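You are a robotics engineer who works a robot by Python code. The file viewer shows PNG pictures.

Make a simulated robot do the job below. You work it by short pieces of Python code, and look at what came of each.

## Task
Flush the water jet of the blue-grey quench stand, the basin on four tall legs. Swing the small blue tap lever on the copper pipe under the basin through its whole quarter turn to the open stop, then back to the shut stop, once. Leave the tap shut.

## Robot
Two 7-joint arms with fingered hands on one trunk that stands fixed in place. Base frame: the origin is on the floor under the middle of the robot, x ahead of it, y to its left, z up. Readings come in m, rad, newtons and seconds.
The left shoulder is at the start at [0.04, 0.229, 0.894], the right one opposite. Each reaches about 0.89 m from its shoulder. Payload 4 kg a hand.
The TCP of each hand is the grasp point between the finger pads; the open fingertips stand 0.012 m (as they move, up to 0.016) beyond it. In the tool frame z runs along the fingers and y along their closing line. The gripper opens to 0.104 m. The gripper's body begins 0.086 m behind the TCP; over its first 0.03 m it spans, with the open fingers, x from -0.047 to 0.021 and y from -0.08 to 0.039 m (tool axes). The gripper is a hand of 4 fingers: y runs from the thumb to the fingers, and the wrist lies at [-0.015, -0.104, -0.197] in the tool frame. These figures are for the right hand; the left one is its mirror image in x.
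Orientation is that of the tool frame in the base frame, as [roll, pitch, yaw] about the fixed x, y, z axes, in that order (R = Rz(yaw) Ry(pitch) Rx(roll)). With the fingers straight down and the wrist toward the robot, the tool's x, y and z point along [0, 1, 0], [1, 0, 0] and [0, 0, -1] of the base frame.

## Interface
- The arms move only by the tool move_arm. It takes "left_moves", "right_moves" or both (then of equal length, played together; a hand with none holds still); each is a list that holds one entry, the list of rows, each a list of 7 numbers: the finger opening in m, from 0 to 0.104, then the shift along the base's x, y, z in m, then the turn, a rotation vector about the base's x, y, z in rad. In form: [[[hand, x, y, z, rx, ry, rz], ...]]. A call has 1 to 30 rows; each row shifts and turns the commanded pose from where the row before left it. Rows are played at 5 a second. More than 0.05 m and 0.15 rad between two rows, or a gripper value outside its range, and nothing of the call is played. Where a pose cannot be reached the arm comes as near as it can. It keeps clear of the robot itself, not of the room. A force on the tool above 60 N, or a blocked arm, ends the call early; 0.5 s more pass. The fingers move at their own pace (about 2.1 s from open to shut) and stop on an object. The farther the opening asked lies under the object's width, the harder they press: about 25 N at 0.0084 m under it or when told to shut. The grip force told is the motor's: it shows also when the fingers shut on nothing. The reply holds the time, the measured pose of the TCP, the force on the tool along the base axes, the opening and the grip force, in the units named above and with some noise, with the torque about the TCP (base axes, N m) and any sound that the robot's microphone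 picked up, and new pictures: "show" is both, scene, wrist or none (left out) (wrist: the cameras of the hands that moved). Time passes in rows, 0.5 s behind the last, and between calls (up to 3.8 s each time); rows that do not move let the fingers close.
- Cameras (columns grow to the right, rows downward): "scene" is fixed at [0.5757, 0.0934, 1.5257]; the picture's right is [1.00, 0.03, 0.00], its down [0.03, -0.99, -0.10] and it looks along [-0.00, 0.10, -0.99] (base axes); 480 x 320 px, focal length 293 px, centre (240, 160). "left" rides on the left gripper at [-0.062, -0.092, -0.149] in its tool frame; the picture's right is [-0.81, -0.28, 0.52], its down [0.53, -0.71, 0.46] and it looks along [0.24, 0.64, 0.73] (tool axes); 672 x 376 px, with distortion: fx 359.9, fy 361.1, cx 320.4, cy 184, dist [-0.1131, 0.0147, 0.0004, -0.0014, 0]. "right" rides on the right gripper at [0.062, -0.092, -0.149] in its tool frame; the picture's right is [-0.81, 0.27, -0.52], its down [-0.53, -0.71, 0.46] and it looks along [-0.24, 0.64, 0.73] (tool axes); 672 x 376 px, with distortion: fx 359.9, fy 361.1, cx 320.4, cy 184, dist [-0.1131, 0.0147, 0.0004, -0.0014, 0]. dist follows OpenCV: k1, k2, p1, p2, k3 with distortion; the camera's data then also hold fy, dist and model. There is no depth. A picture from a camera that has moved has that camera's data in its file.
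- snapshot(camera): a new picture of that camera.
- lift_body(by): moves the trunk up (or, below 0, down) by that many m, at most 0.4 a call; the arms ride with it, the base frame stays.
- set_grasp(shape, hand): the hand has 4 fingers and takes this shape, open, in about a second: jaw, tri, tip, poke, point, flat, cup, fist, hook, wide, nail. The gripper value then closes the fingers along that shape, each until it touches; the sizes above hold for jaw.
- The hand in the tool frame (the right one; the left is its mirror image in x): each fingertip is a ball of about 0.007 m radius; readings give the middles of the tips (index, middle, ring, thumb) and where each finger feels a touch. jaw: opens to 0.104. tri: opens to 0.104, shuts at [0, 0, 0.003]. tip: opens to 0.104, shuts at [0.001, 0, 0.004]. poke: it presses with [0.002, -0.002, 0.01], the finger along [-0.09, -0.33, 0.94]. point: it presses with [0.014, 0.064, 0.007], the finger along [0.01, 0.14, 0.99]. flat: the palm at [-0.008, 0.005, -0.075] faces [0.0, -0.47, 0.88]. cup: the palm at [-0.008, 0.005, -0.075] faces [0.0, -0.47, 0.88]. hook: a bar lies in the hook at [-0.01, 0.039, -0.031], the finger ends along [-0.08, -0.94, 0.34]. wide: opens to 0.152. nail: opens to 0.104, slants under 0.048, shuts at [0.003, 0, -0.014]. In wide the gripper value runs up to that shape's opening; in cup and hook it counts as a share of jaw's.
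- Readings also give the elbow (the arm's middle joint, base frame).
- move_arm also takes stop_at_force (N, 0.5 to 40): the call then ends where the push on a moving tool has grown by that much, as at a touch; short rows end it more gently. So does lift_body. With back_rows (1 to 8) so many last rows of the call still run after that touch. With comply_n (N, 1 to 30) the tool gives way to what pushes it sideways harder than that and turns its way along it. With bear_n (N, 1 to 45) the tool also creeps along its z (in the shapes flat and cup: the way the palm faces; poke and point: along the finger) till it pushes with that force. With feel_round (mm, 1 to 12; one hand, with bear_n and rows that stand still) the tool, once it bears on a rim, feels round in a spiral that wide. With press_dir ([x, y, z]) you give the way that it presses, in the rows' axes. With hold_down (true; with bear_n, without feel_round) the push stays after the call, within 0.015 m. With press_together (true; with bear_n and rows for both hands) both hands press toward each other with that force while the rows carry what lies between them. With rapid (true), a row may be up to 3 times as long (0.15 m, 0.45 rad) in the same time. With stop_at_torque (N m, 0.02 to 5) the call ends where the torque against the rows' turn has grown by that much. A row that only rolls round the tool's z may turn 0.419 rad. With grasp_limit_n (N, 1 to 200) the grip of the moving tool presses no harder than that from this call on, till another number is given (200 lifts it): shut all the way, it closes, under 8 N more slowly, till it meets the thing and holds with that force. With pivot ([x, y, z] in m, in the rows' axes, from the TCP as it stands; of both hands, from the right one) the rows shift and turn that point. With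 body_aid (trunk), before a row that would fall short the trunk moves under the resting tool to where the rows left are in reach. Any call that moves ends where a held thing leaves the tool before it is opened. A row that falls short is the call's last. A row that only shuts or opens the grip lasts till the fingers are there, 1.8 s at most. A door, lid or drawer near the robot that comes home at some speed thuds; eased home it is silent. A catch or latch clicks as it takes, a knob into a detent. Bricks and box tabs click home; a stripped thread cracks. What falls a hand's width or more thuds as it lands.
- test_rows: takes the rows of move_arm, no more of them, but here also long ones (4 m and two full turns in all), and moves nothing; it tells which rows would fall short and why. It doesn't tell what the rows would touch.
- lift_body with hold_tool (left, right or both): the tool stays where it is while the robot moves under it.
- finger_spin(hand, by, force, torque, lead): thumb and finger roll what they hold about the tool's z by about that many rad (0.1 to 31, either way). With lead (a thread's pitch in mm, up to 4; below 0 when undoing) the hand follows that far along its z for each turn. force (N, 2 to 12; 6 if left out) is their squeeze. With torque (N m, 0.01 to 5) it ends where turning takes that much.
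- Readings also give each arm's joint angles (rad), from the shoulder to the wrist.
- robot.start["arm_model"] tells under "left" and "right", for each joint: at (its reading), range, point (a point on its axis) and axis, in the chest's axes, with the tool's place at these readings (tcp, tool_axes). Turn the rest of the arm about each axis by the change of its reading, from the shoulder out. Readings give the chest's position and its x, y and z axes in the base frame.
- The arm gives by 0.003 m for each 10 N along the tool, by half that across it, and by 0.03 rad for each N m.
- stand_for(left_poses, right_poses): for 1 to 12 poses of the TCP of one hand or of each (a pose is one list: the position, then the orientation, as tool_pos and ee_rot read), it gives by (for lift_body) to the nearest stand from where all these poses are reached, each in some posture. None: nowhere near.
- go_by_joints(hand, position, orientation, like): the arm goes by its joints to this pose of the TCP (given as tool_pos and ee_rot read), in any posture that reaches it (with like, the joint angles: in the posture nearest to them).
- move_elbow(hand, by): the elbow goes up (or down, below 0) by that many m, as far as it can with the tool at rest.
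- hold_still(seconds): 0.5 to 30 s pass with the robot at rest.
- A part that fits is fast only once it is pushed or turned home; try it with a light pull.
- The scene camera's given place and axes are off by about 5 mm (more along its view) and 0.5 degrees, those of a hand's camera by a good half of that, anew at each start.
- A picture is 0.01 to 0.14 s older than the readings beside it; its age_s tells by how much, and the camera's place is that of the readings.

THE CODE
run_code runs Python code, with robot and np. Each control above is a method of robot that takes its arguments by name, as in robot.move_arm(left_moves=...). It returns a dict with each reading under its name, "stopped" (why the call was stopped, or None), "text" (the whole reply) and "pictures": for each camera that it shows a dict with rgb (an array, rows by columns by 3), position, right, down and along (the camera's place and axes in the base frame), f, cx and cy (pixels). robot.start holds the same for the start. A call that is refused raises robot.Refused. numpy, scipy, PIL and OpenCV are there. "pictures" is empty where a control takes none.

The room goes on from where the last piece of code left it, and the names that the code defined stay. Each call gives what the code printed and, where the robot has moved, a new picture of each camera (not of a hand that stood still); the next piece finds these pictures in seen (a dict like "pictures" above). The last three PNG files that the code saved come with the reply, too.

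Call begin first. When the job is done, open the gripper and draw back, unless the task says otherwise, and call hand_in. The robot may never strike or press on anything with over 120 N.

Request:
begin()

```text
The code runs in /workdir/runs/start0.
time: 0.0
left_tool_pos: [0.4236, 0.3701, 0.8172]
left_ee_rot: [-3.14, -0.002, 1.568]
left_wrist_force: [-0.8, -1.4, -0.3]
left_ft_torque: [0.02, -0.01, -0.01]
left_gripper_width: 0.1039
left_grip_force: 0.0
left_shape: jaw
left_fingertips: [[-0.0058, 0.0584, 0.0037], [0.0108, 0.0592, 0.0041], [0.0279, 0.0601, -0.001], [0.0003, -0.0598, 0.0013]]
left_joint angles: [0.595, 1.211, 0.042, 2.278, 1.278, -1.784, 0.654]
left_elbow: [0.1343, 0.5526, 0.8124]
right_tool_pos: [0.6256, -0.134, 0.791]
right_ee_rot: [-3.141, 0.002, 1.57]
right_wrist_force: [0.4, -0.8, 0.1]
right_ft_torque: [-0.02, -0.01, -0.02]
right_gripper_width: 0.1036
right_grip_force: 0.1
right_shape: jaw
right_fingertips: [[0.0058, 0.0586, 0.0029], [-0.0111, 0.059, 0.0042], [-0.0277, 0.0595, 0.0002], [0.0003, -0.0593, 0.0026]]
right_joint angles: [1.112, 0.281, -0.545, 1.689, 0.487, -1.925, 0.595]
right_elbow: [0.3532, -0.3078, 0.7699]
trunk travel left (down, up): [-0.1, 0.407]
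chest position: [0.012, 0.0004, 0.894]
chest axes: [[0.9999, -0.0004, -0.0135], [0.0004, 1.0, 0.0], [0.0135, 0.0, 0.9999]]
at 0 s; pictures: scene, right, left
```

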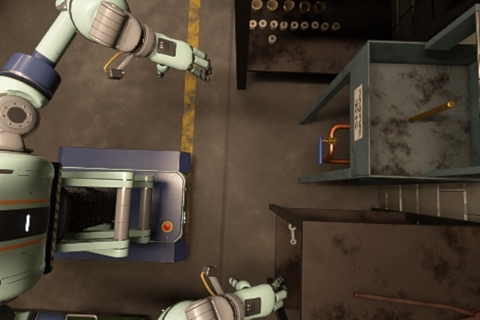

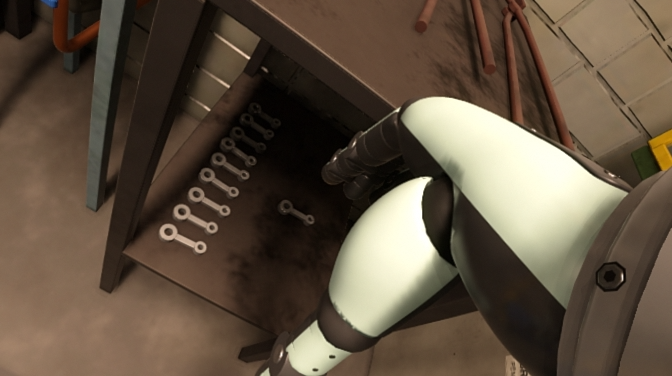

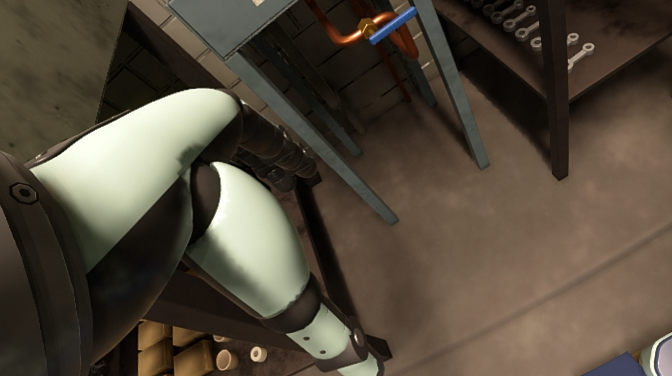

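```python
import cv2, json
from PIL import Image
st=robot.start
print(st.keys())
for k,v in st['pictures'].items():
    print(k,{a:b for a,b in v.items() if a!='rgb'})
print(st['arm_model'])
def crop(p,x0,y0,x1,y1,s,name):
    im=Image.fromarray(p['rgb'][y0:y1,x0:x1]).resize(((x1-x0)*s,(y1-y0)*s),Image.BICUBIC)
    im.save(name)
crop(st['pictures']['scene'],280,0,480,230,5,'a.png')
crop(st['pictures']['left'],240,0,480,130,5,'b.png')
crop(st['pictures']['scene'],0,0,480,320,3,'c.png')
```

```text
dict_keys(['stopped', 'text', 'time', 'left_tool_pos', 'left_ee_rot', 'left_wrist_force', 'left_ft_torque', 'left_gripper_width', 'left_grip_force', 'left_shape', 'left_fingertips', 'left_joint angles', 'left_elbow', 'right_tool_pos', 'right_ee_rot', 'right_wrist_force', 'right_ft_torque', 'right_gripper_width', 'right_grip_force', 'right_shape', 'right_fingertips', 'right_joint angles', 'right_elbow', 'trunk travel left (down, up)', 'chest position', 'chest axes', 'pictures', 'arm_model'])
scene {'position': array([0.5757, 0.0934, 1.5257]), 'right': array([0.9995, 0.0305, 0.    ]), 'down': array([ 0.0304, -0.9942, -0.1029]), 'along': array([-0.0031,  0.1028, -0.9947]), 'f': 293.4, 'cx': 240.0, 'cy': 160.0, 'age_s': 0.066}
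right {'position': array([ 0.5321, -0.0731,  0.9396]), 'right': array([ 0.2752, -0.8107,  0.5169]), 'down': array([-0.7128, -0.5328, -0.4561]), 'along': array([ 0.6451, -0.2429, -0.7245]), 'f': 359.9, 'cx': 320.4, 'cy': 184.0, 'fy': 361.1, 'dist': array([-0.1131,  0.0147,  0.0004, -0.0014,  0.    ]), 'model': 'radial', 'age_s': 0.041}
left {'position': array([0.3315, 0.309 , 0.9671]), 'right': array([-0.2768, -0.8091, -0.5184]), 'down': array([-0.7131,  0.5345, -0.4536]), 'along': array([ 0.6441,  0.2441, -0.725 ]), 'f': 359.9, 'cx': 320.4, 'cy': 184.0, 'fy': 361.1, 'dist': array([-0.1131,  0.0147,  0.0004, -0.0014,  0.    ]), 'model': 'radial', 'age_s': 0.033}
{'left': {'at': [0.59603, 1.21143, 0.04119, 2.27765, 1.27741, -1.78408, 0.65397], 'range': [[-1.15192, 2.96706], [-0.40143, 2.56563], [-2.56563, 2.56563], [0.03491, 2.51327], [-2.86234, 2.86234], [-2.00713, 2.00713], [-3.00197, 3.00197]], 'point': [[0.0279, 0.1579, 0.0007], [0.0279, 0.2289, 0.0007], [0.0487, 0.3256, -0.0291], [0.1215, 0.5518, -0.0802], [0.1899, 0.5135, -0.0098], [0.2919, 0.3855, 0.1289], [0.3261, 0.3855, 0.0858]], 'axis': [[0.0, -1.0, 0.0], [0.82, 0.0, 0.5724], [-0.2013, -0.9362, 0.2883], [0.5691, -0.3513, -0.7434], [-0.4755, 0.597, -0.6461], [-0.4775, -0.792, -0.3803], [-0.6214, -0.0015, 0.7835]], 'slides': [False, False, False, False, False, False, False], 'tcp': [0.4012, 0.3709, -0.0658], 'tool_axes': [[0.0011, 1.0, 0.0028], [0.9997, -0.0012, 0.0248], [0.0248, 0.0028, -0.9997]]}, 'right': {'at': [1.11125, 0.28047, -0.54419, 1.68948, 0.48677, -1.9244, 0.59551], 'range': [[-1.15192, 2.96706], [-0.40143, 2.56563], [-2.56563, 2.56563], [0.03491, 2.51327], [-2.86234, 2.86234], [-2.00713, 2.00713], [-3.00197, 3.00197]], 'point': [[0.0279, -0.1579, 0.0007], [0.0279, -0.2289, 0.0007], [0.1175, -0.2575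, -0.0421], [0.3417, -0.3092, -0.1205], [0.4093, -0.2626, -0.0543], [0.4935, -0.1496, 0.1074], [0.5277, -0.1496, 0.0644]], 'axis': [[0.0, -1.0, 0.0], [-0.4314, 0.0, -0.9022], [0.8669, -0.2769, -0.4145], [0.0096, -0.8221, 0.5693], [0.3922, 0.5268, 0.7541], [0.4388, -0.8276, 0.35], [0.6227, -0.0007, -0.7825]], 'slides': [False, False, False, False, False, False, False], 'tcp': [0.6031, -0.1347, -0.087], 'tool_axes': [[0.0001, 1.0, -0.0008], [0.9997, -0.0001, 0.0264], [0.0264, -0.0008, -0.9997]]}}
at 0 s; pictures: a.png, b.png, c.png
```

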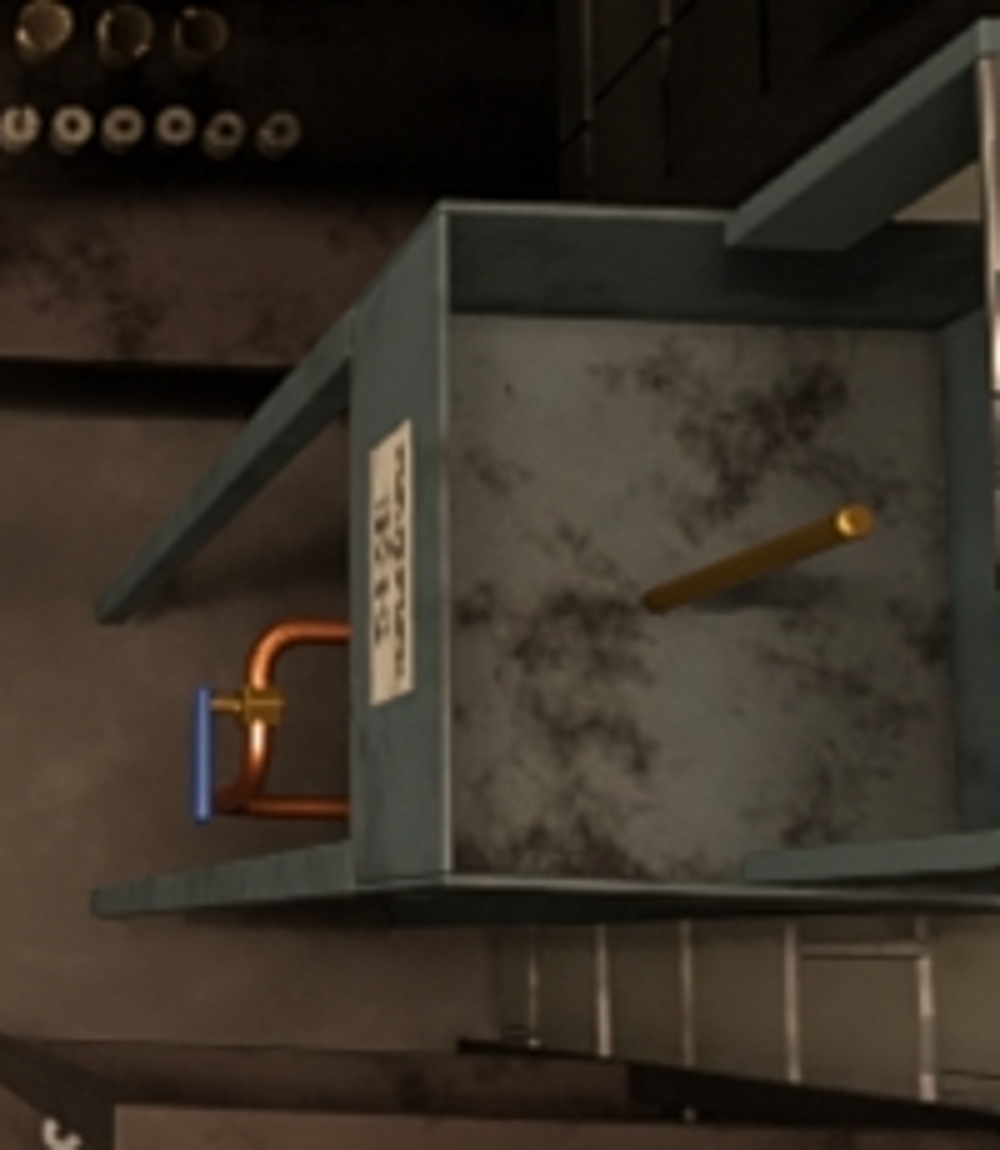

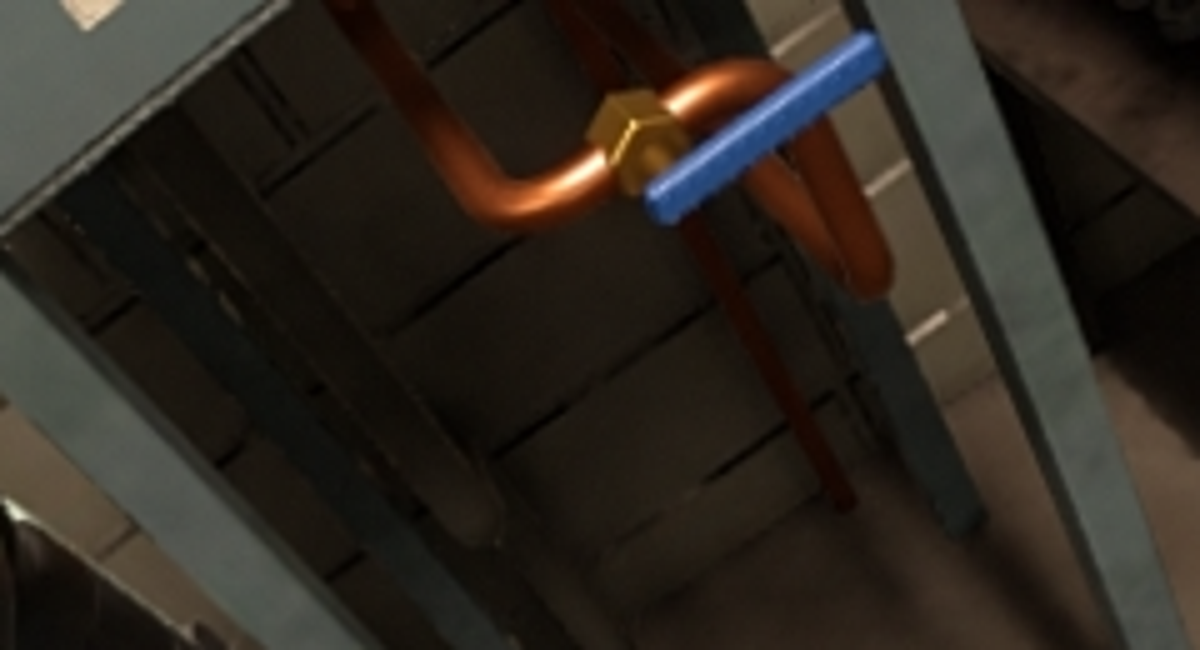

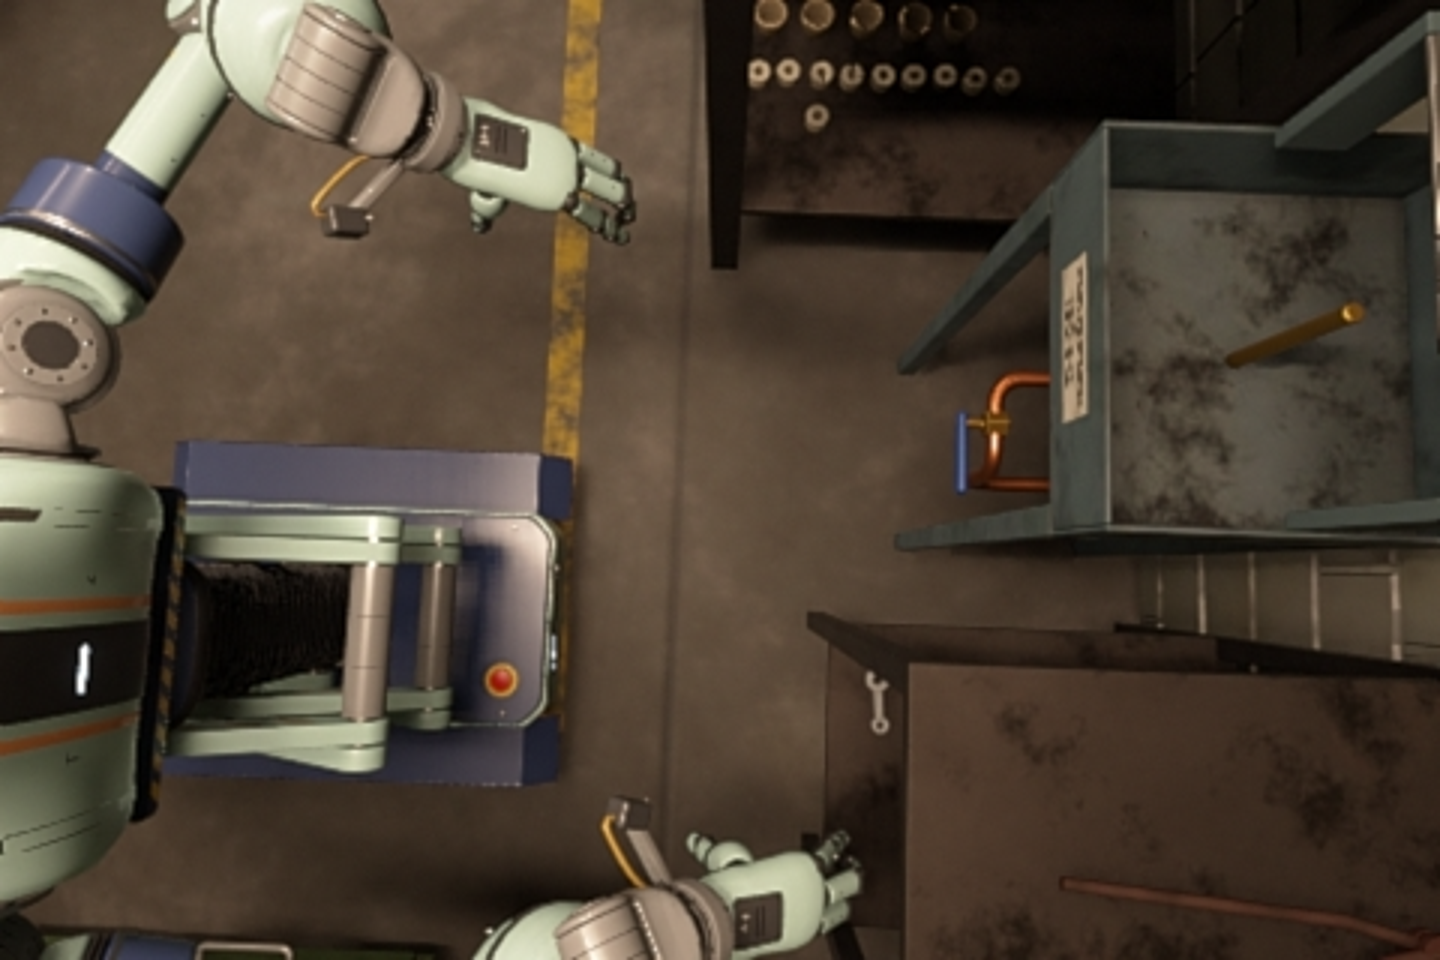

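```python
from scipy.spatial.transform import Rotation as Rot
def ray(p,u,v):
    if 'dist' in p:
        K=np.array([[p['f'],0,p['cx']],[0,p['fy'],p['cy']],[0,0,1]])
        xy=cv2.undistortPointsIter(np.array([[[u,v]]],float),K,np.array(p['dist']),None,None,(3,100,1e-10))[0,0]
    else:
        xy=np.array([(u-p['cx'])/p['f'],(v-p['cy'])/p['f']])
    d=xy[0]*np.array(p['right'])+xy[1]*np.array(p['down'])+np.array(p['along'])
    return np.array(p['position']),d/np.linalg.norm(d)
def tri(*rs):
    A=np.zeros((3,3));b=np.zeros(3)
    for o,d in rs:
        M=np.eye(3)-np.outer(d,d);A+=M;b+=M@o
    x=np.linalg.solve(A,b)
    return x,[round(float(np.linalg.norm(np.cross(x-o,d))),4) for o,d in rs]
def proj(p,X):
    X=np.array(X,float)-np.array(p['position'])
    x=X@p['right']/(X@p['along']);y=X@p['down']/(X@p['along'])
    if 'dist' in p:
        k1,k2,p1,p2,k3=p['dist'];r2=x*x+y*y;c=1+k1*r2+k2*r2*r2
        x,y=x*c+2*p1*x*y+p2*(r2+2*x*x),y*c+p1*(r2+2*y*y)+2*p2*x*y
        return p['cx']+p['f']*x,p['cy']+p['fy']*y
    return p['cx']+p['f']*x,p['cy']+p['f']*y
def onz(r,z):
    o,d=r;return o+d*(z-o[2])/d[2]
S=st['pictures']['scene'];L=st['pictures']['left'];Rr=st['pictures']['right']
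np.set_printoptions(precision=4,suppress=True)
print('pivot end',tri(ray(S,320.6,138),ray(L,372,41)))
print('tip',tri(ray(S,320.4,164),ray(L,414.4,10)))
print('hex',tri(ray(S,332,141),ray(L,367,27)))
print('leg L foot',onz(ray(S,301,123),0),onz(ray(L,393,222),0))
print('leg R foot',onz(ray(S,300,180),0),onz(ray(L,484,167),0))
print('basin bottom left',tri(ray(S,350.6,62),ray(L,222,62)))
print('table foot',onz(ray(S,271,207),0),onz(ray(L,560,179),0),onz(ray(Rr,106,291),0))
print('shelf foot',onz(ray(S,241,89),0))
```

```text
pivot end (array([0.8196, 0.2606, 0.6298]), [0.0014, 0.0014])
tip (array([0.8194, 0.1811, 0.6303]), [0.0001, 0.0001])
hex (array([0.8539, 0.2523, 0.6333]), [0.0008, 0.0008])
leg L foot [0.8879 0.4579 0.    ] [0.8957 0.4592 0.    ]
leg R foot [0.8854 0.1563 0.    ] [0.8937 0.1458 0.    ]
basin bottom left (array([0.8783, 0.4677, 0.7267]), [0.0027, 0.0027])
table foot [0.7377 0.0131 0.    ] [0.7416 0.0108 0.    ] [0.7299 0.0048 0.    ]
shelf foot [0.5646 0.6338 0.    ]
at 0 s; pictures: none, as the robot has not moved
```

```python
def Rm(rpy): return Rot.from_euler('xyz',rpy).as_matrix()
def rpy(R): return Rot.from_matrix(R).as_euler('xyz')
def Rx(a): return Rot.from_rotvec([a,0,0]).as_matrix()
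def Ry(a): return Rot.from_rotvec([0,a,0]).as_matrix()
def Rz(a): return Rot.from_rotvec([0,0,a]).as_matrix()
RA=np.array([[0,1,0],[0,0,1],[1,0,0]],float).T  # x=+y,y=+z,z=+x
RB=Rx(np.pi)@RA
piv=np.array([0.82,0.252,0.631])
import warnings; warnings.filterwarnings('ignore')
for name,R0 in (('A',RA),('B',RB)):
  for tilt in (0,0.3,0.6):
    for sg in (-1,1):
        poses=[]
        for a in np.linspace(0,sg*1.65,5):
            R=Rx(a)@R0@Rx(tilt)
            p=piv+Rx(a)@np.array([0,-0.05,0])
            poses.append(list(map(float,p))+list(map(float,rpy(R))))
        r=robot.stand_for(left_poses=poses)
        print(name,tilt,sg,r if not isinstance(r,dict) else {k:v for k,v in r.items() if k!='pictures'})
```

```text
A 0 -1 {'stopped': None, 'text': 'by: None', 'by': None}
A 0 1 {'stopped': None, 'text': 'by: None', 'by': None}
A 0.3 -1 {'stopped': None, 'text': 'by: -0.1', 'by': -0.1}
A 0.3 1 {'stopped': None, 'text': 'by: -0.1', 'by': -0.1}
A 0.6 -1 {'stopped': None, 'text': 'by: -0.1', 'by': -0.1}
A 0.6 1 {'stopped': None, 'text': 'by: -0.1', 'by': -0.1}
B 0 -1 {'stopped': None, 'text': 'by: -0.1', 'by': -0.1}
B 0 1 {'stopped': None, 'text': 'by: None', 'by': None}
B 0.3 -1 {'stopped': None, 'text': 'by: -0.1', 'by': -0.1}
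B 0.3 1 {'stopped': None, 'text': 'by: -0.1', 'by': -0.1}
B 0.6 -1 {'stopped': None, 'text': 'by: -0.1', 'by': -0.1}
B 0.6 1 {'stopped': None, 'text': 'by: -0.1', 'by': -0.1}
at 0 s; pictures: scene
```

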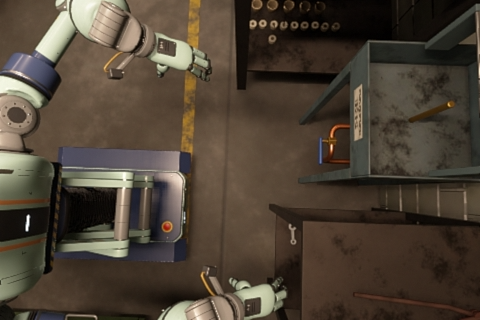

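```python
last=dict(st)
def upd(r):
    global last
    last={**last,**{k:v for k,v in r.items()}}
    return r
def pose(h): return np.array(last[h+'_tool_pos']),Rm(last[h+'_ee_rot'])
def rows_to(h,p,R,g,step=0.03,astep=0.1,frm=None):
    p0,R0=frm if frm is not None else pose(h)
    d=np.array(p)-p0; w=Rot.from_matrix(R@R0.T).as_rotvec()
    n=int(max(1,np.ceil(np.linalg.norm(d)/step),np.ceil(np.linalg.norm(w)/astep)))
    return [[float(g)]+list(map(float,d/n))+list(map(float,w/n)) for _ in range(n)]
def brief(r,h):
    print('t',r.get('time'),'stop',r['stopped'],'pos',r[h+'_tool_pos'],'rot',r[h+'_ee_rot'],'F',r[h+'_wrist_force'],'T',r[h+'_ft_torque'],'w',r[h+'_gripper_width'],'gf',r[h+'_grip_force'])
def mv(h,rows,**k):
    r=upd(robot.move_arm(**{h+'_moves':[rows]},**k)); brief(r,h); return r
p,R=pose('right')
rows=rows_to('right',p+[-0.15,-0.03,0.05],R,0.104)
print(robot.test_rows(right_moves=[rows])['text'])
r=mv('right',rows)
r=upd(robot.lift_body(by=-0.1)); print(r['text'])
```

```text
every row is in reach
right fingertips at the last pose, as now bent (base frame): [[0.531, -0.159, 0.838], [0.532, -0.176, 0.837], [0.532, -0.193, 0.841], [0.414, -0.165, 0.839]]
t 2.4 stop None pos [0.4733, -0.1659, 0.841] rot [-3.139, 0.002, 1.568] F [1.1, 0.2, 0.9] T [-0.01, 0.0, 0.0] w 0.1038 gf 0.1
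time: 4.2
left_tool_pos: [0.4221, 0.3709, 0.719]
left_ee_rot: [-3.138, -0.002, 1.568]
left_wrist_force: [-0.4, -0.3, -0.1]
left_ft_torque: [-0.03, -0.01, -0.01]
left_gripper_width: 0.1039
left_grip_force: 0.1
left_shape: jaw
left_fingertips: [[-0.0058, 0.0584, 0.0037], [0.0108, 0.0592, 0.0041], [0.0279, 0.0601, -0.001], [0.0003, -0.0598, 0.0013]]
left_joint angles: [0.607, 1.215, 0.03, 2.272, 1.279, -1.784, 0.654]
left_elbow: [0.1358, 0.5515, 0.7162]
right_tool_pos: [0.4743, -0.1679, 0.7449]
right_ee_rot: [-3.141, 0.002, 1.57]
right_wrist_force: [-0.5, -1.0, -0.1]
right_ft_torque: [0.01, -0.02, 0.01]
right_gripper_width: 0.1038
right_grip_force: 0.1
right_shape: jaw
right_fingertips: [[0.0058, 0.0586, 0.0029], [-0.0111, 0.059, 0.0042], [-0.0277, 0.0595, 0.0002], [0.0003, -0.0593, 0.0026]]
right_joint angles: [1.351, 0.689, -0.777, 2.204, 1.093, -2.03, 1.133]
right_elbow: [0.3167, -0.4319, 0.7546]
trunk travel left (down, up): [0.0, 0.507]
chest position: [0.0102, -0.0002, 0.7962]
chest axes: [[0.9999, -0.0002, -0.013], [0.0002, 1.0, 0.0], [0.013, 0.0, 0.9999]]
at 4 s; pictures: scene, right, left
```

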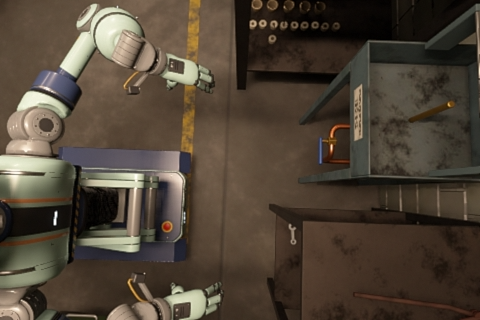

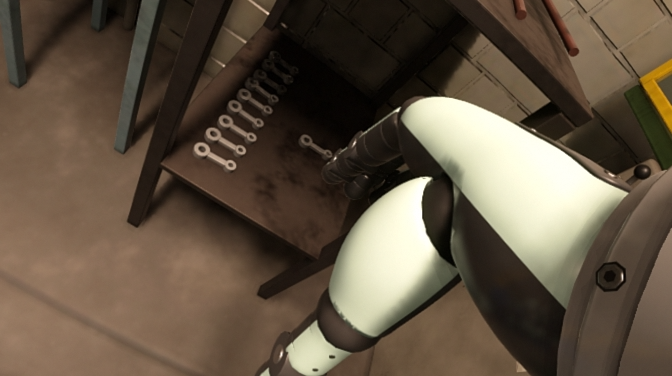

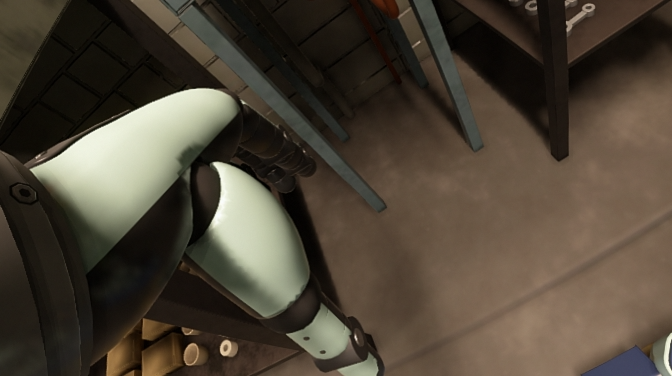

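```python
pics=[st['pictures']['left']]
Rl=RA@Rx(0.6)
rows=rows_to('left',[0.65,0.29,0.65],Rl,0.104)
print(robot.test_rows(left_moves=[rows])['text'])
r=mv('left',rows,show='both')
print(r['left_joint angles'],r['left_elbow'])
P1=r['pictures']['left'];pics.append(P1)
print(proj(P1,piv))
```

```text
every row is in reach
left fingertips at the last pose, as now bent (base frame): [[0.685, 0.285, 0.696], [0.686, 0.302, 0.696], [0.683, 0.319, 0.699], [0.618, 0.29, 0.6]]
t 7.2 stop None pos [0.651, 0.292, 0.6506] rot [2.175, -0.001, 1.57] F [-0.3, 0.1, 0.3] T [0.01, 0.02, 0.04] w 0.1039 gf 0.0
[0.335, 0.606, -0.209, 2.018, -0.072, -0.675, 0.689] [0.1636, 0.4209, 0.5347]
(np.float64(416.2900698610243), np.float64(211.79472581575985))
at 7 s; pictures: scene, left
```

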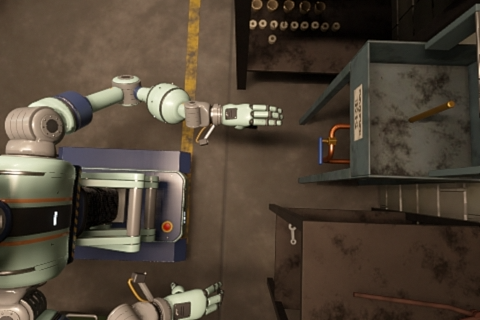

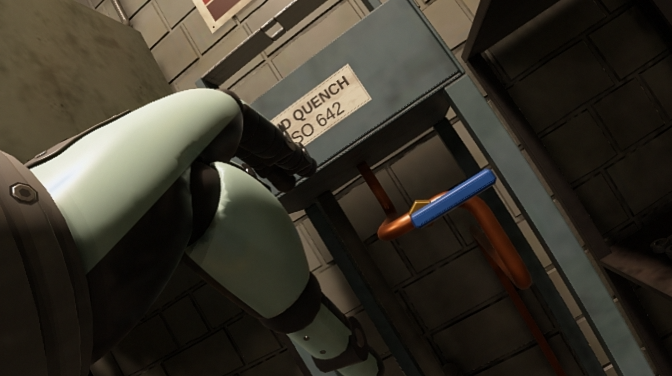

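```python
r=mv('left',rows_to('left',[0.72,0.37,0.66],Rz(-0.35)@RA@Rx(0.6),0.104),show='wrist')
P2=r['pictures']['left']
r=mv('left',rows_to('left',[0.72,0.25,0.70],RA@Rx(0.95),0.104),show='wrist')
P3=r['pictures']['left']
def cropat(p,X,hw,hh,s,name):
    u,v=proj(p,X);x0=int(max(0,u-hw));y0=int(max(0,v-hh));x1=min(p['rgb'].shape[1],x0+2*hw);y1=min(p['rgb'].shape[0],y0+2*hh)
    crop(p,x0,y0,x1,y1,s,name);print(name,'origin',x0,y0,'scale',s)
for i,P in enumerate((P1,P2,P3)):
    cropat(P,[0.82,0.22,0.63],100,70,6,f'v{i}.png')
```

```text
t 8.6 stop None pos [0.7194, 0.3713, 0.6609] rot [2.164, -0.002, 1.224] F [0.5, 0.7, 0.6] T [0.01, 0.0, -0.01] w 0.1039 gf 0.1
t 10.2 stop None pos [0.7178, 0.2455, 0.6984] rot [2.517, 0.002, 1.574] F [-0.3, 0.4, 0.4] T [0.02, 0.0, 0.02] w 0.1039 gf 0.1
v0.png origin 346 124 scale 6
v1.png origin 395 114 scale 6
v2.png origin 311 168 scale 6
at 10 s; pictures: scene, left, v0.png, v1.png, v2.png
```

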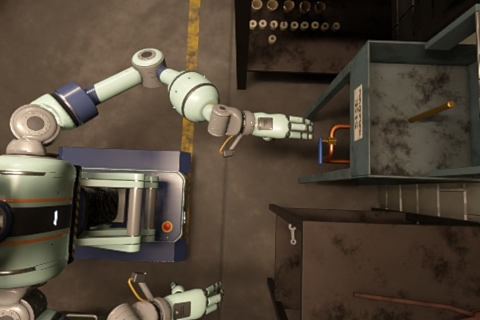

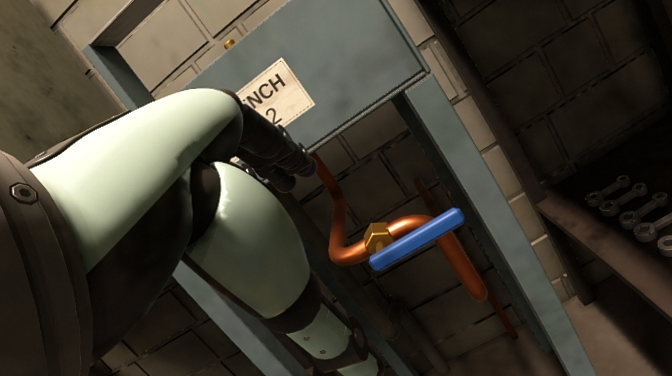

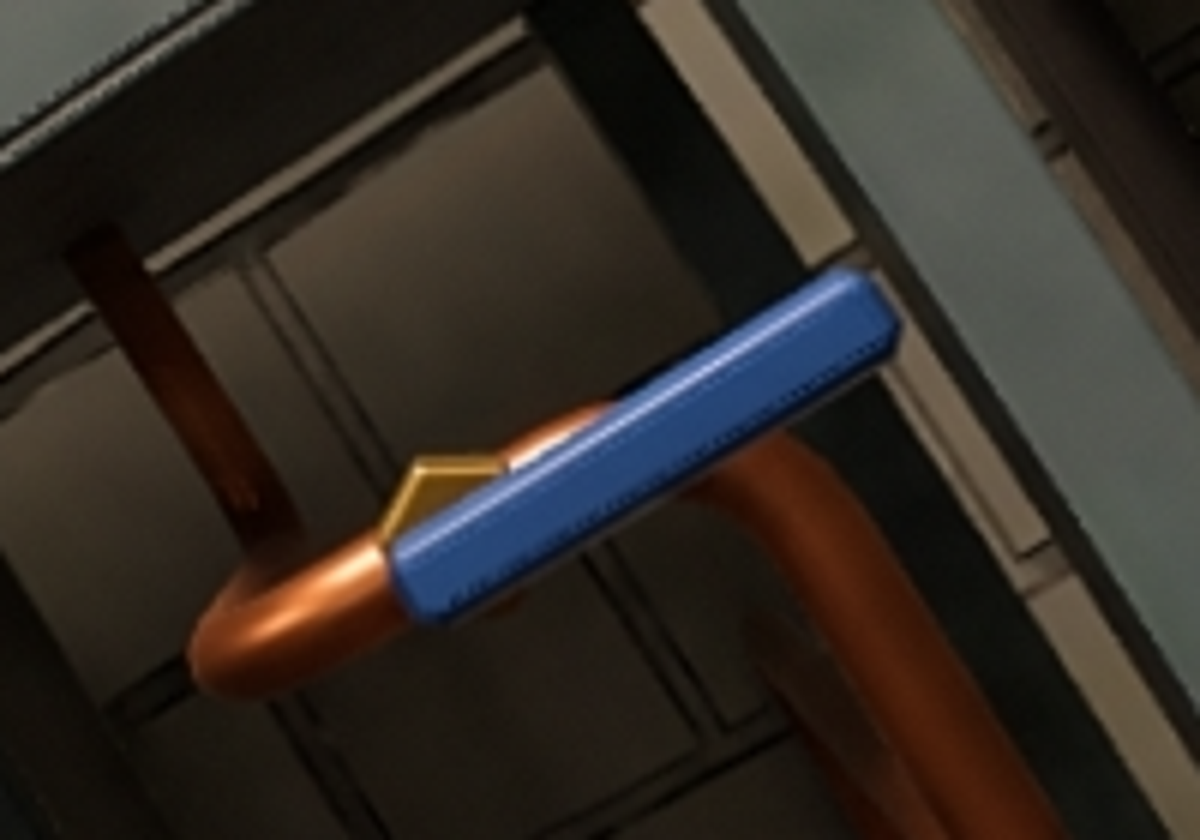

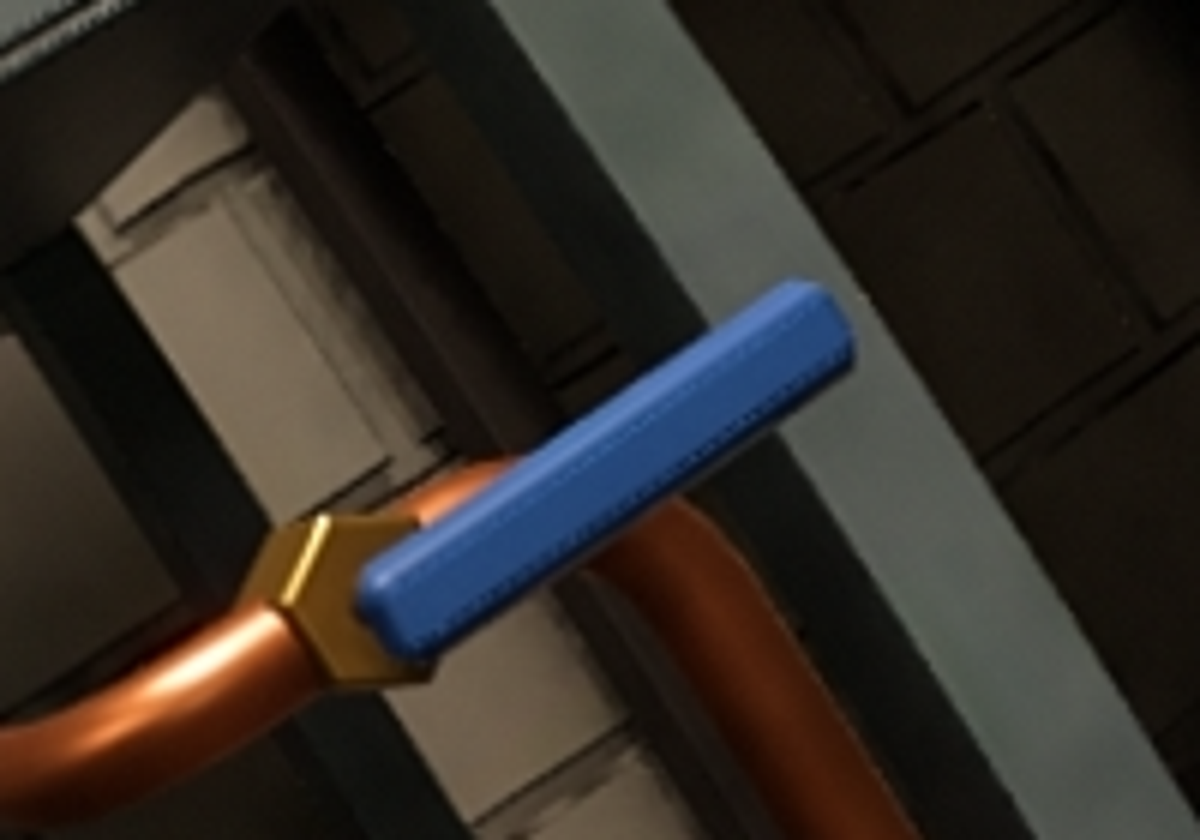

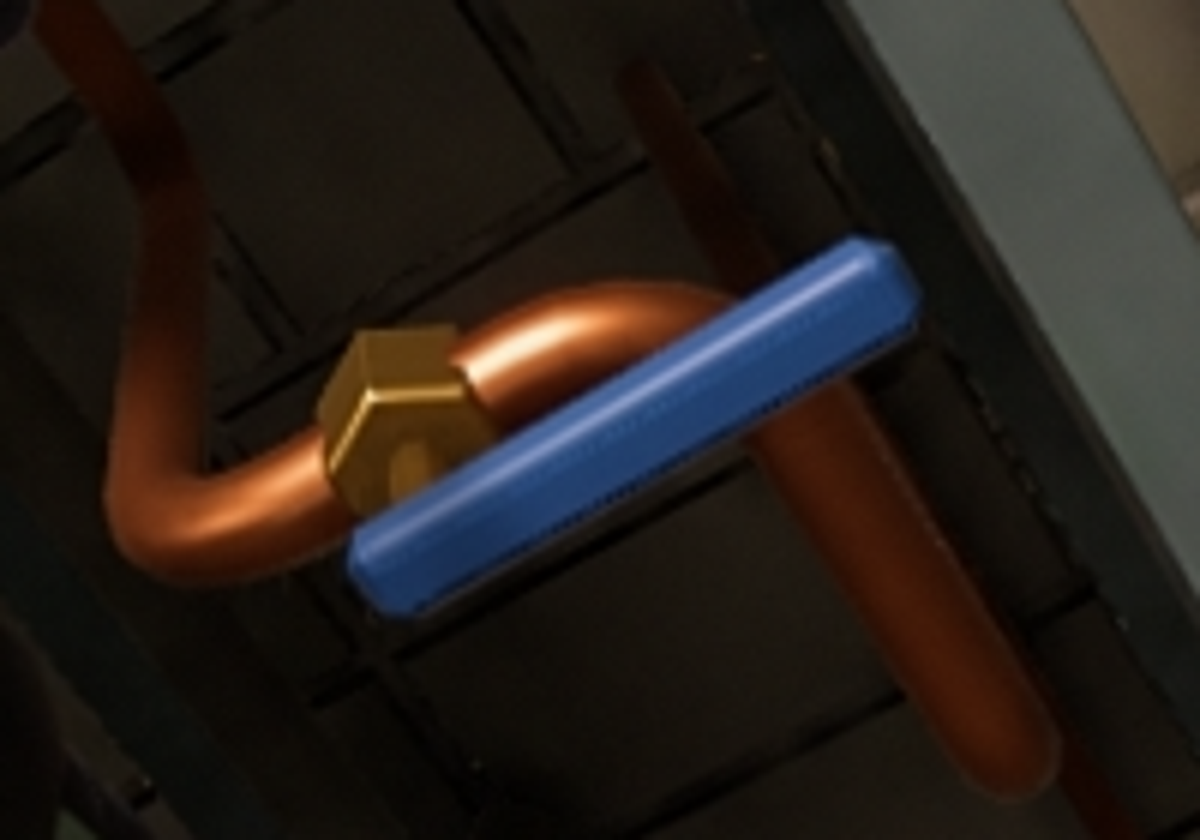

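```python
def px(o,s,u,v): return o[0]+(u+0.5)/s-0.5,o[1]+(v+0.5)/s-0.5
o1,o2,o3=(346,124),(395,114),(311,168)
print('hex top vertex',tri(ray(P1,*px(o1,6,420,465)),ray(P2,*px(o2,6,325,520)),ray(P3,*px(o3,6,372,397))))
print('hex upleft vertex',tri(ray(P1,*px(o1,6,383,538)),ray(P2,*px(o2,6,283,603)),ray(P3,*px(o3,6,330,468))))
print('hex upright vertex',tri(ray(P1,*px(o1,6,505,463)),ray(P2,*px(o2,6,415,522)),ray(P3,*px(o3,6,468,392))))
from scipy.optimize import least_squares
def bluemask(p):
    im=p['rgb'].astype(float)
    m=((im[...,2]-im[...,0])>30)&(im[...,2]>im[...,1]*1.25)
    return m
def lever_pts(p,near):
    m=bluemask(p).astype(np.uint8)
    n,lab,stt,cen=cv2.connectedComponentsWithStats(m)
    u=np.array(proj(p,near))
    c=[i for i in range(1,n) if stt[i,4]>40]
    i=min(c,key=lambda i:np.linalg.norm(cen[i]-u))
    ys,xs=np.nonzero(lab==i);return np.c_[xs,ys].astype(float)
dirs=np.array([[np.cos(a),np.sin(a)] for a in np.linspace(0,2*np.pi,48,endpoint=False)])
sph=np.array([[np.cos(a)*np.cos(b),np.sin(a)*np.cos(b),np.sin(b)] for a in np.linspace(0,2*np.pi,12,endpoint=False) for b in np.linspace(-1.57,1.57,7)])
def projN(p,X):
    X=np.array(X,float)-np.array(p['position'])
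    z=X@p['along'];x=X@p['right']/z;y=X@p['down']/z
    if 'dist' in p:
        k1,k2,p1,p2,k3=p['dist'];r2=x*x+y*y;c=1+k1*r2+k2*r2*r2
        x,y=x*c+2*p1*x*y+p2*(r2+2*x*x),y*c+p1*(r2+2*y*y)+2*p2*x*y
        return np.c_[p['cx']+p['f']*x,p['cy']+p['fy']*y]
    return np.c_[p['cx']+p['f']*x,p['cy']+p['f']*y]
def boxpts(c,hs,R,rad=0.003):
    cs=np.array([[i,j,k] for i in(-1,1) for j in(-1,1) for k in(-1,1)])*(np.array(hs)-rad)
    return (cs[:,None,:]+rad*sph[None]).reshape(-1,3)@R.T+c
views=[L,P1,P2,P3]
sup=[(lever_pts(p,[0.82,0.22,0.63])@dirs.T).max(0)+0.3 for p in views]
def res(q):
    X=boxpts(q[:3],q[3:6],Rz(q[7])@Rx(q[6]))
    return np.concatenate([(projN(p,X)@dirs.T).max(0)-s for p,s in zip(views,sup)])
f=least_squares(res,[0.82,0.22,0.63,0.004,0.04,0.007,0,0],x_scale=[1e-3]*6+[1e-2]*2)
print(f.x,np.sqrt(np.mean(f.fun**2)))
```

```text
hex top vertex (array([0.8507, 0.2499, 0.6374]), [0.0013, 0.0007, 0.0007])
hex upleft vertex (array([0.8523, 0.2619, 0.6301]), [0.0013, 0.0006, 0.0008])
hex upright vertex (array([0.8513, 0.2377, 0.6299]), [0.0015, 0.0009, 0.0007])
[ 0.8274  0.2183  0.624   0.0043  0.0425  0.0066 -0.0066  0.0137] 0.6915511955472019
at 10 s; pictures: none, as the robot has not moved
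```

```python
piv=np.array([0.8274,0.2498,0.6236])
Rr_=Rz(0.45)@RA@Rx(0.75)
rows=rows_to('right',[0.56,-0.08,0.68],Rr_,0.104)
print(robot.test_rows(right_moves=[rows])['text'])
def arc_rows(p0,a,n,g):
    rows=[];p=np.array(p0)
    for i in range(n):
        q=piv+Rx(a/n)@(p-piv)
        rows.append([float(g)]+list(map(float,q-p))+[float(a/n),0.,0.]);p=q
    return rows
for tilt in (0.2,0.3,0.4):
    Rg=RA@Rx(tilt); pg=piv+[0,-0.055,0]-Rg@np.array([0,0,0.002])
    pre=pg-[0.06,0,0]
    a=rows_to('left',pre,Rg,0.06,step=0.05,astep=0.15)
    b=rows_to('left',pg,Rg,0.06,frm=(pre,Rg),step=0.03)
    for sg in(-1,1):
        print(tilt,sg,robot.test_rows(left_moves=[a+b+arc_rows(pg,sg*1.7,12,0.06)])['text'])
```

```text
every row is in reach
right fingertips at the last pose, as now bent (base frame): [[0.594, -0.056, 0.72], [0.602, -0.071, 0.72], [0.607, -0.087, 0.722], [0.524, -0.096, 0.635]]
0.2 -1 every row is in reach
left fingertips at the last pose, as now bent (base frame): [[0.841, 0.316, 0.677], [0.842, 0.314, 0.66], [0.839, 0.314, 0.642], [0.816, 0.201, 0.685]]
0.2 1 every row is in reach
left fingertips at the last pose, as now bent (base frame): [[0.841, 0.203, 0.555], [0.842, 0.2, 0.572], [0.839, 0.196, 0.589], [0.816, 0.316, 0.576]]
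0.3 -1 every row is in reach
left fingertips at the last pose, as now bent (base frame): [[0.847, 0.314, 0.677], [0.848, 0.312, 0.66], [0.844, 0.312, 0.643], [0.811, 0.203, 0.685]]
0.3 1 every row is in reach
left fingertips at the last pose, as now bent (base frame): [[0.847, 0.205, 0.556], [0.848, 0.202, 0.573], [0.844, 0.198, 0.589], [0.811, 0.314, 0.576]]
0.4 -1 every row is in reach
left fingertips at the last pose, as now bent (base frame): [[0.852, 0.312, 0.677], [0.853, 0.31, 0.66], [0.85, 0.31, 0.643], [0.805, 0.204, 0.685]]
0.4 1 every row is in reach
left fingertips at the last pose, as now bent (base frame): [[0.852, 0.206, 0.556], [0.853, 0.204, 0.573], [0.85, 0.199, 0.589], [0.805, 0.312, 0.576]]
at 10 s; pictures: scene
```

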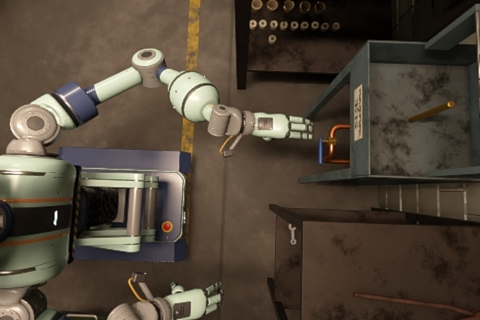

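```python
r=mv('right',rows_to('right',[0.56,-0.08,0.68],Rr_,0.104),show='wrist')
Q0=r['pictures']['right']
Rg=RA@Rx(0.25); pg=piv+[0,-0.055,0]-Rg@np.array([0,0,0.002])
pre=pg-[0.05,0,0]
r=mv('left',rows_to('left',pre,Rg,0.045,step=0.02,astep=0.08)+[[0.045,0,0,0,0,0,0]]*2,show='both')
print(r['left_fingertips'],r['left_joint angles'],r['left_elbow'])
P4=r['pictures']['left']
Q1=robot.snapshot(camera='right')['pictures']['right']
def tipsW(r,h='left'):
    return np.array(r[h+'_fingertips'])@Rm(r[h+'_ee_rot']).T+r[h+'_tool_pos']
print(tipsW(r))
def overlay(p,pts,name,s=2,box=None):
    im=cv2.resize(p['rgb'],None,fx=s,fy=s,interpolation=cv2.INTER_CUBIC)
    for X in pts:
        u,v=proj(p,X);cv2.circle(im,(int((u+.5)*s),int((v+.5)*s)),2,(255,0,0),-1)
    if box is not None:
        u,v=proj(p,box[0]);x0=int(max(0,u-box[1]))*s;y0=int(max(0,v-box[2]))*s
        im=im[y0:y0+2*box[2]*s,x0:x0+2*box[1]*s]
    Image.fromarray(im).save(name)
def levpts(a): return [piv+Rx(a)@np.array([-0.004,y,z]) for y in(0.011,-0.074) for z in(-0.0066,0.0066)]
overlay(P4,levpts(0)+list(tipsW(r)),'a.png')
overlay(Q1,levpts(0)+list(tipsW(r)),'b.png',s=6,box=(piv,100,70))
Image.fromarray(Q1['rgb']).save('c.png')
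```

```text
t 12.7 stop None pos [0.5583, -0.0802, 0.679] rot [2.315, 0.004, 2.022] F [0.3, -0.2, -0.3] T [-0.04, 0.0, 0.01] w 0.1038 gf 0.0
t 15.7 stop None pos [0.7763, 0.1974, 0.6253] rot [1.824, 0.001, 1.568] F [0.4, -0.6, -0.1] T [0.0, -0.01, 0.02] w 0.0456 gf 0.0
[[-0.0056, 0.0297, 0.0046], [0.0114, 0.0295, 0.0048], [0.0273, 0.03, 0.0003], [0.0, -0.0307, 0.0032]] [0.606, 0.278, -0.449, 1.34, -1.628, -0.384, 1.997] [0.25, 0.3098, 0.5357]
[[0.7882 0.1918 0.6529]
 [0.7884 0.2088 0.6526]
 [0.7842 0.2247 0.6542]
 [0.7717 0.1974 0.5948]]
at 16 s; pictures: scene, right, left, a.png, b.png, c.png
```

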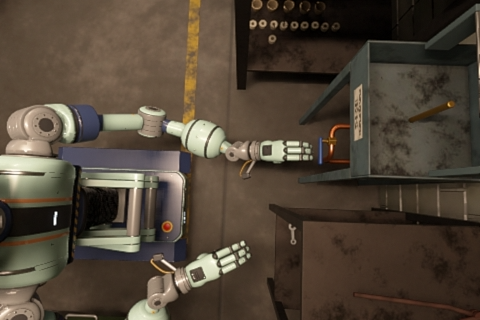

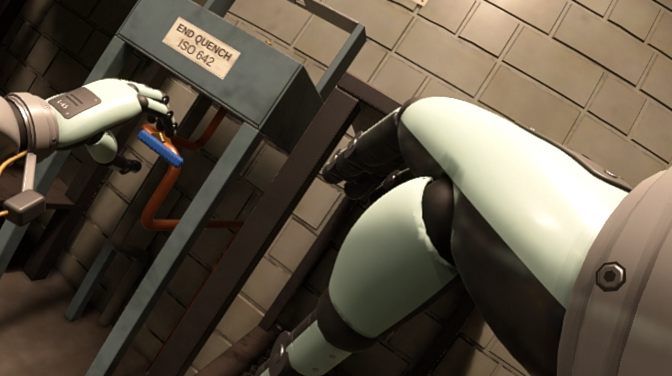

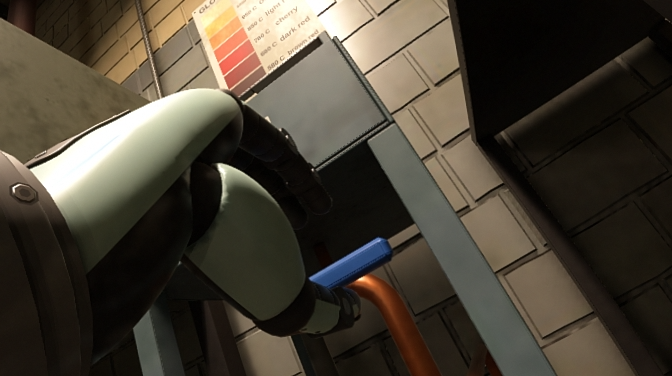

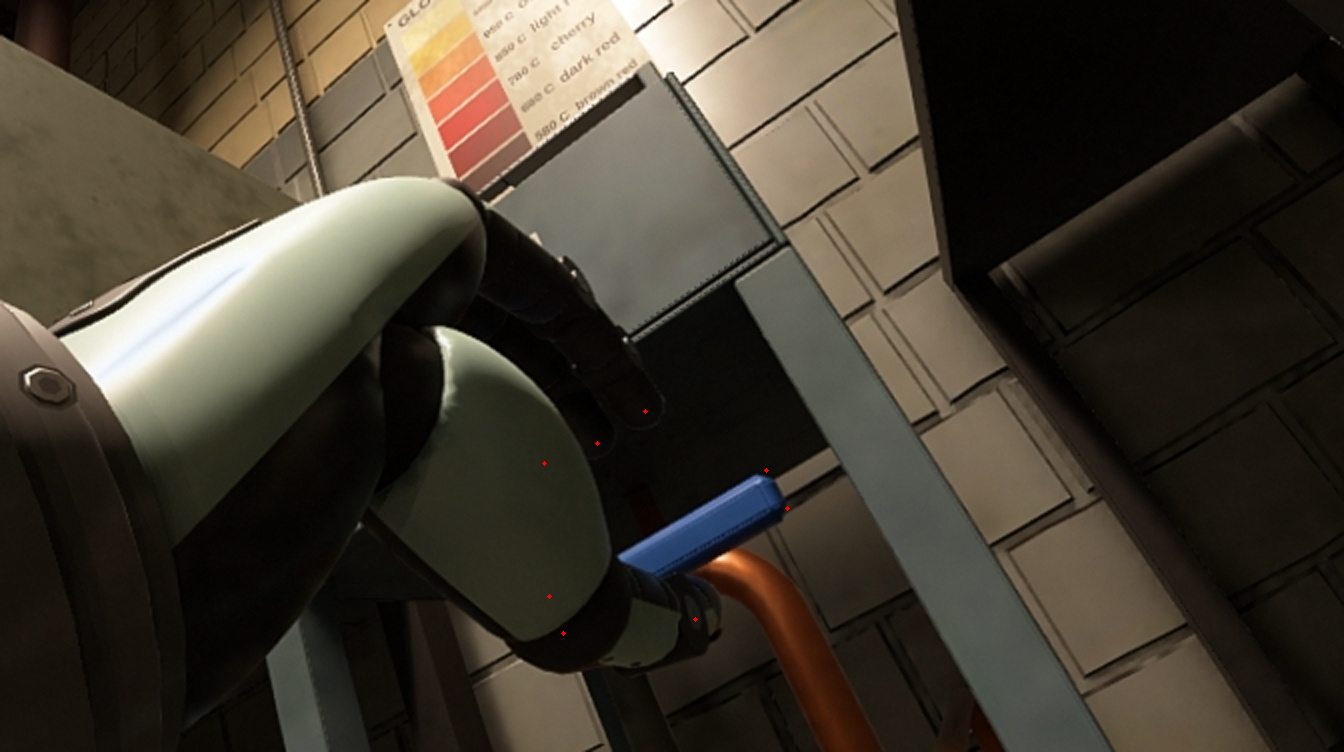

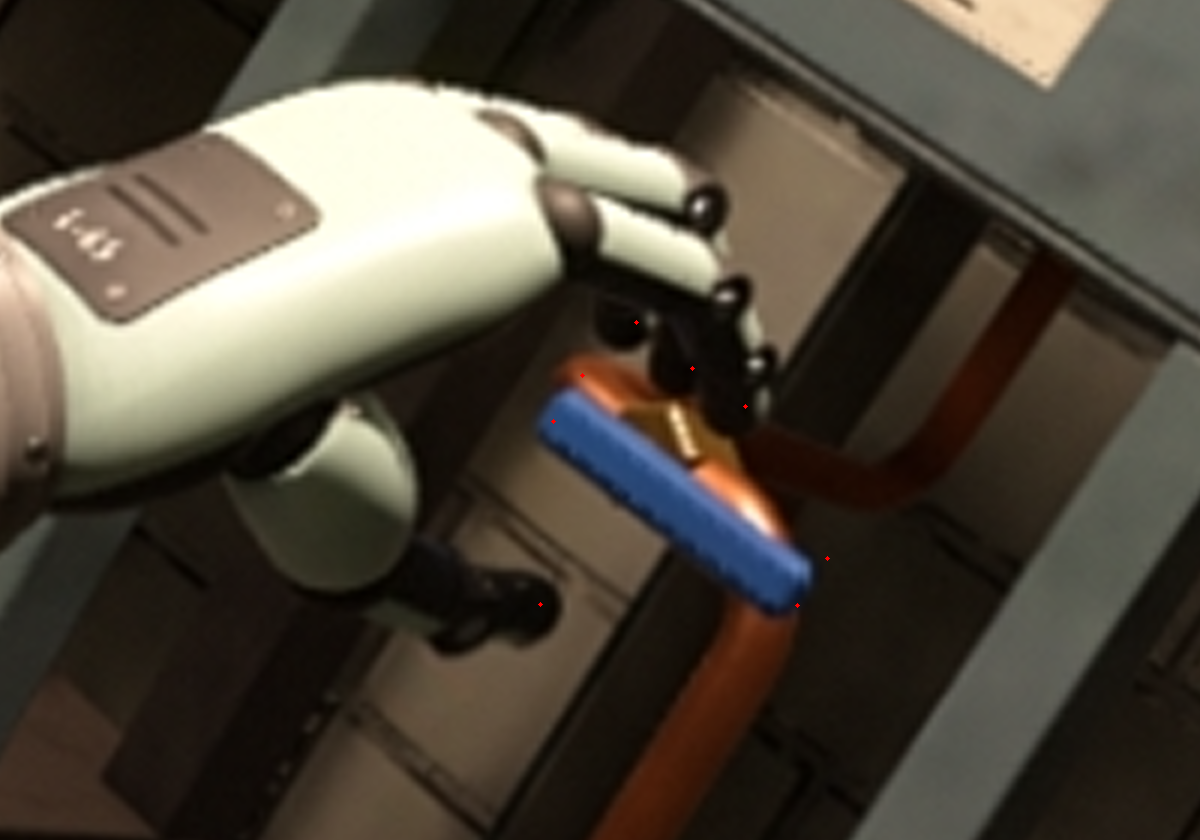

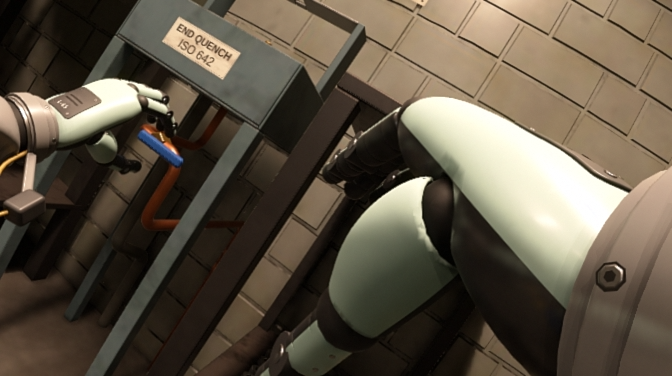

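```python
for tilt in (0.0,0.1,0.15,0.2):
    Rg=RA@Rx(tilt); pg=piv+[0,-0.055,0]-Rg@np.array([0,0,0.002])
    a=rows_to('left',pg,Rg,0.045,step=0.01)
    for sg in(-1,1):
        print(tilt,sg,robot.test_rows(left_moves=[a+arc_rows(pg,sg*1.72,20,0.045)])['text'][:400])
```

```text
0.0 -1 every row is in reach
left fingertips at the last pose, as now bent (base frame): [[0.83, 0.288, 0.679], [0.83, 0.285, 0.662], [0.826, 0.283, 0.646], [0.829, 0.228, 0.681]]
0.0 1 every row is in reach
left fingertips at the last pose, as now bent (base frame): [[0.83, 0.228, 0.558], [0.83, 0.226, 0.575], [0.826, 0.223, 0.591], [0.829, 0.287, 0.573]]
0.1 -1 every row is in reach
left fingertips at the last pose, as now bent (base frame): [[0.832, 0.287, 0.679], [0.832, 0.285, 0.662], [0.829, 0.283, 0.646], [0.826, 0.228, 0.682]]
0.1 1 every row is in reach
left fingertips at the last pose, as now bent (base frame): [[0.832, 0.229, 0.558], [0.832, 0.226, 0.575], [0.829, 0.223, 0.591], [0.826, 0.287, 0.573]]
0.15 -1 every row is in reach
left fingertips at the last pose, as now bent (base frame): [[0.834, 0.287, 0.679], [0.834, 0.285, 0.662], [0.83, 0.283, 0.646], [0.824, 0.228, 0.681]]
0.15 1 every row is in reach
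left fingertips at the last pose, as now bent (base frame): [[0.834, 0.229, 0.558], [0.834, 0.226, 0.575], [0.83, 0.223, 0.591], [0.824, 0.287, 0.573]]
0.2 -1 every row is in reach
left fingertips at the last pose, as now bent (base frame): [[0.835, 0.287, 0.679], [0.835, 0.284, 0.662], [0.831, 0.283, 0.646], [0.823, 0.228, 0.681]]
0.2 1 every row is in reach
left fingertips at the last pose, as now bent (base frame): [[0.835, 0.229, 0.558], [0.835, 0.227, 0.575], [0.831, 0.224, 0.591], [0.823, 0.286, 0.573]]
at 16 s; pictures: scene
```

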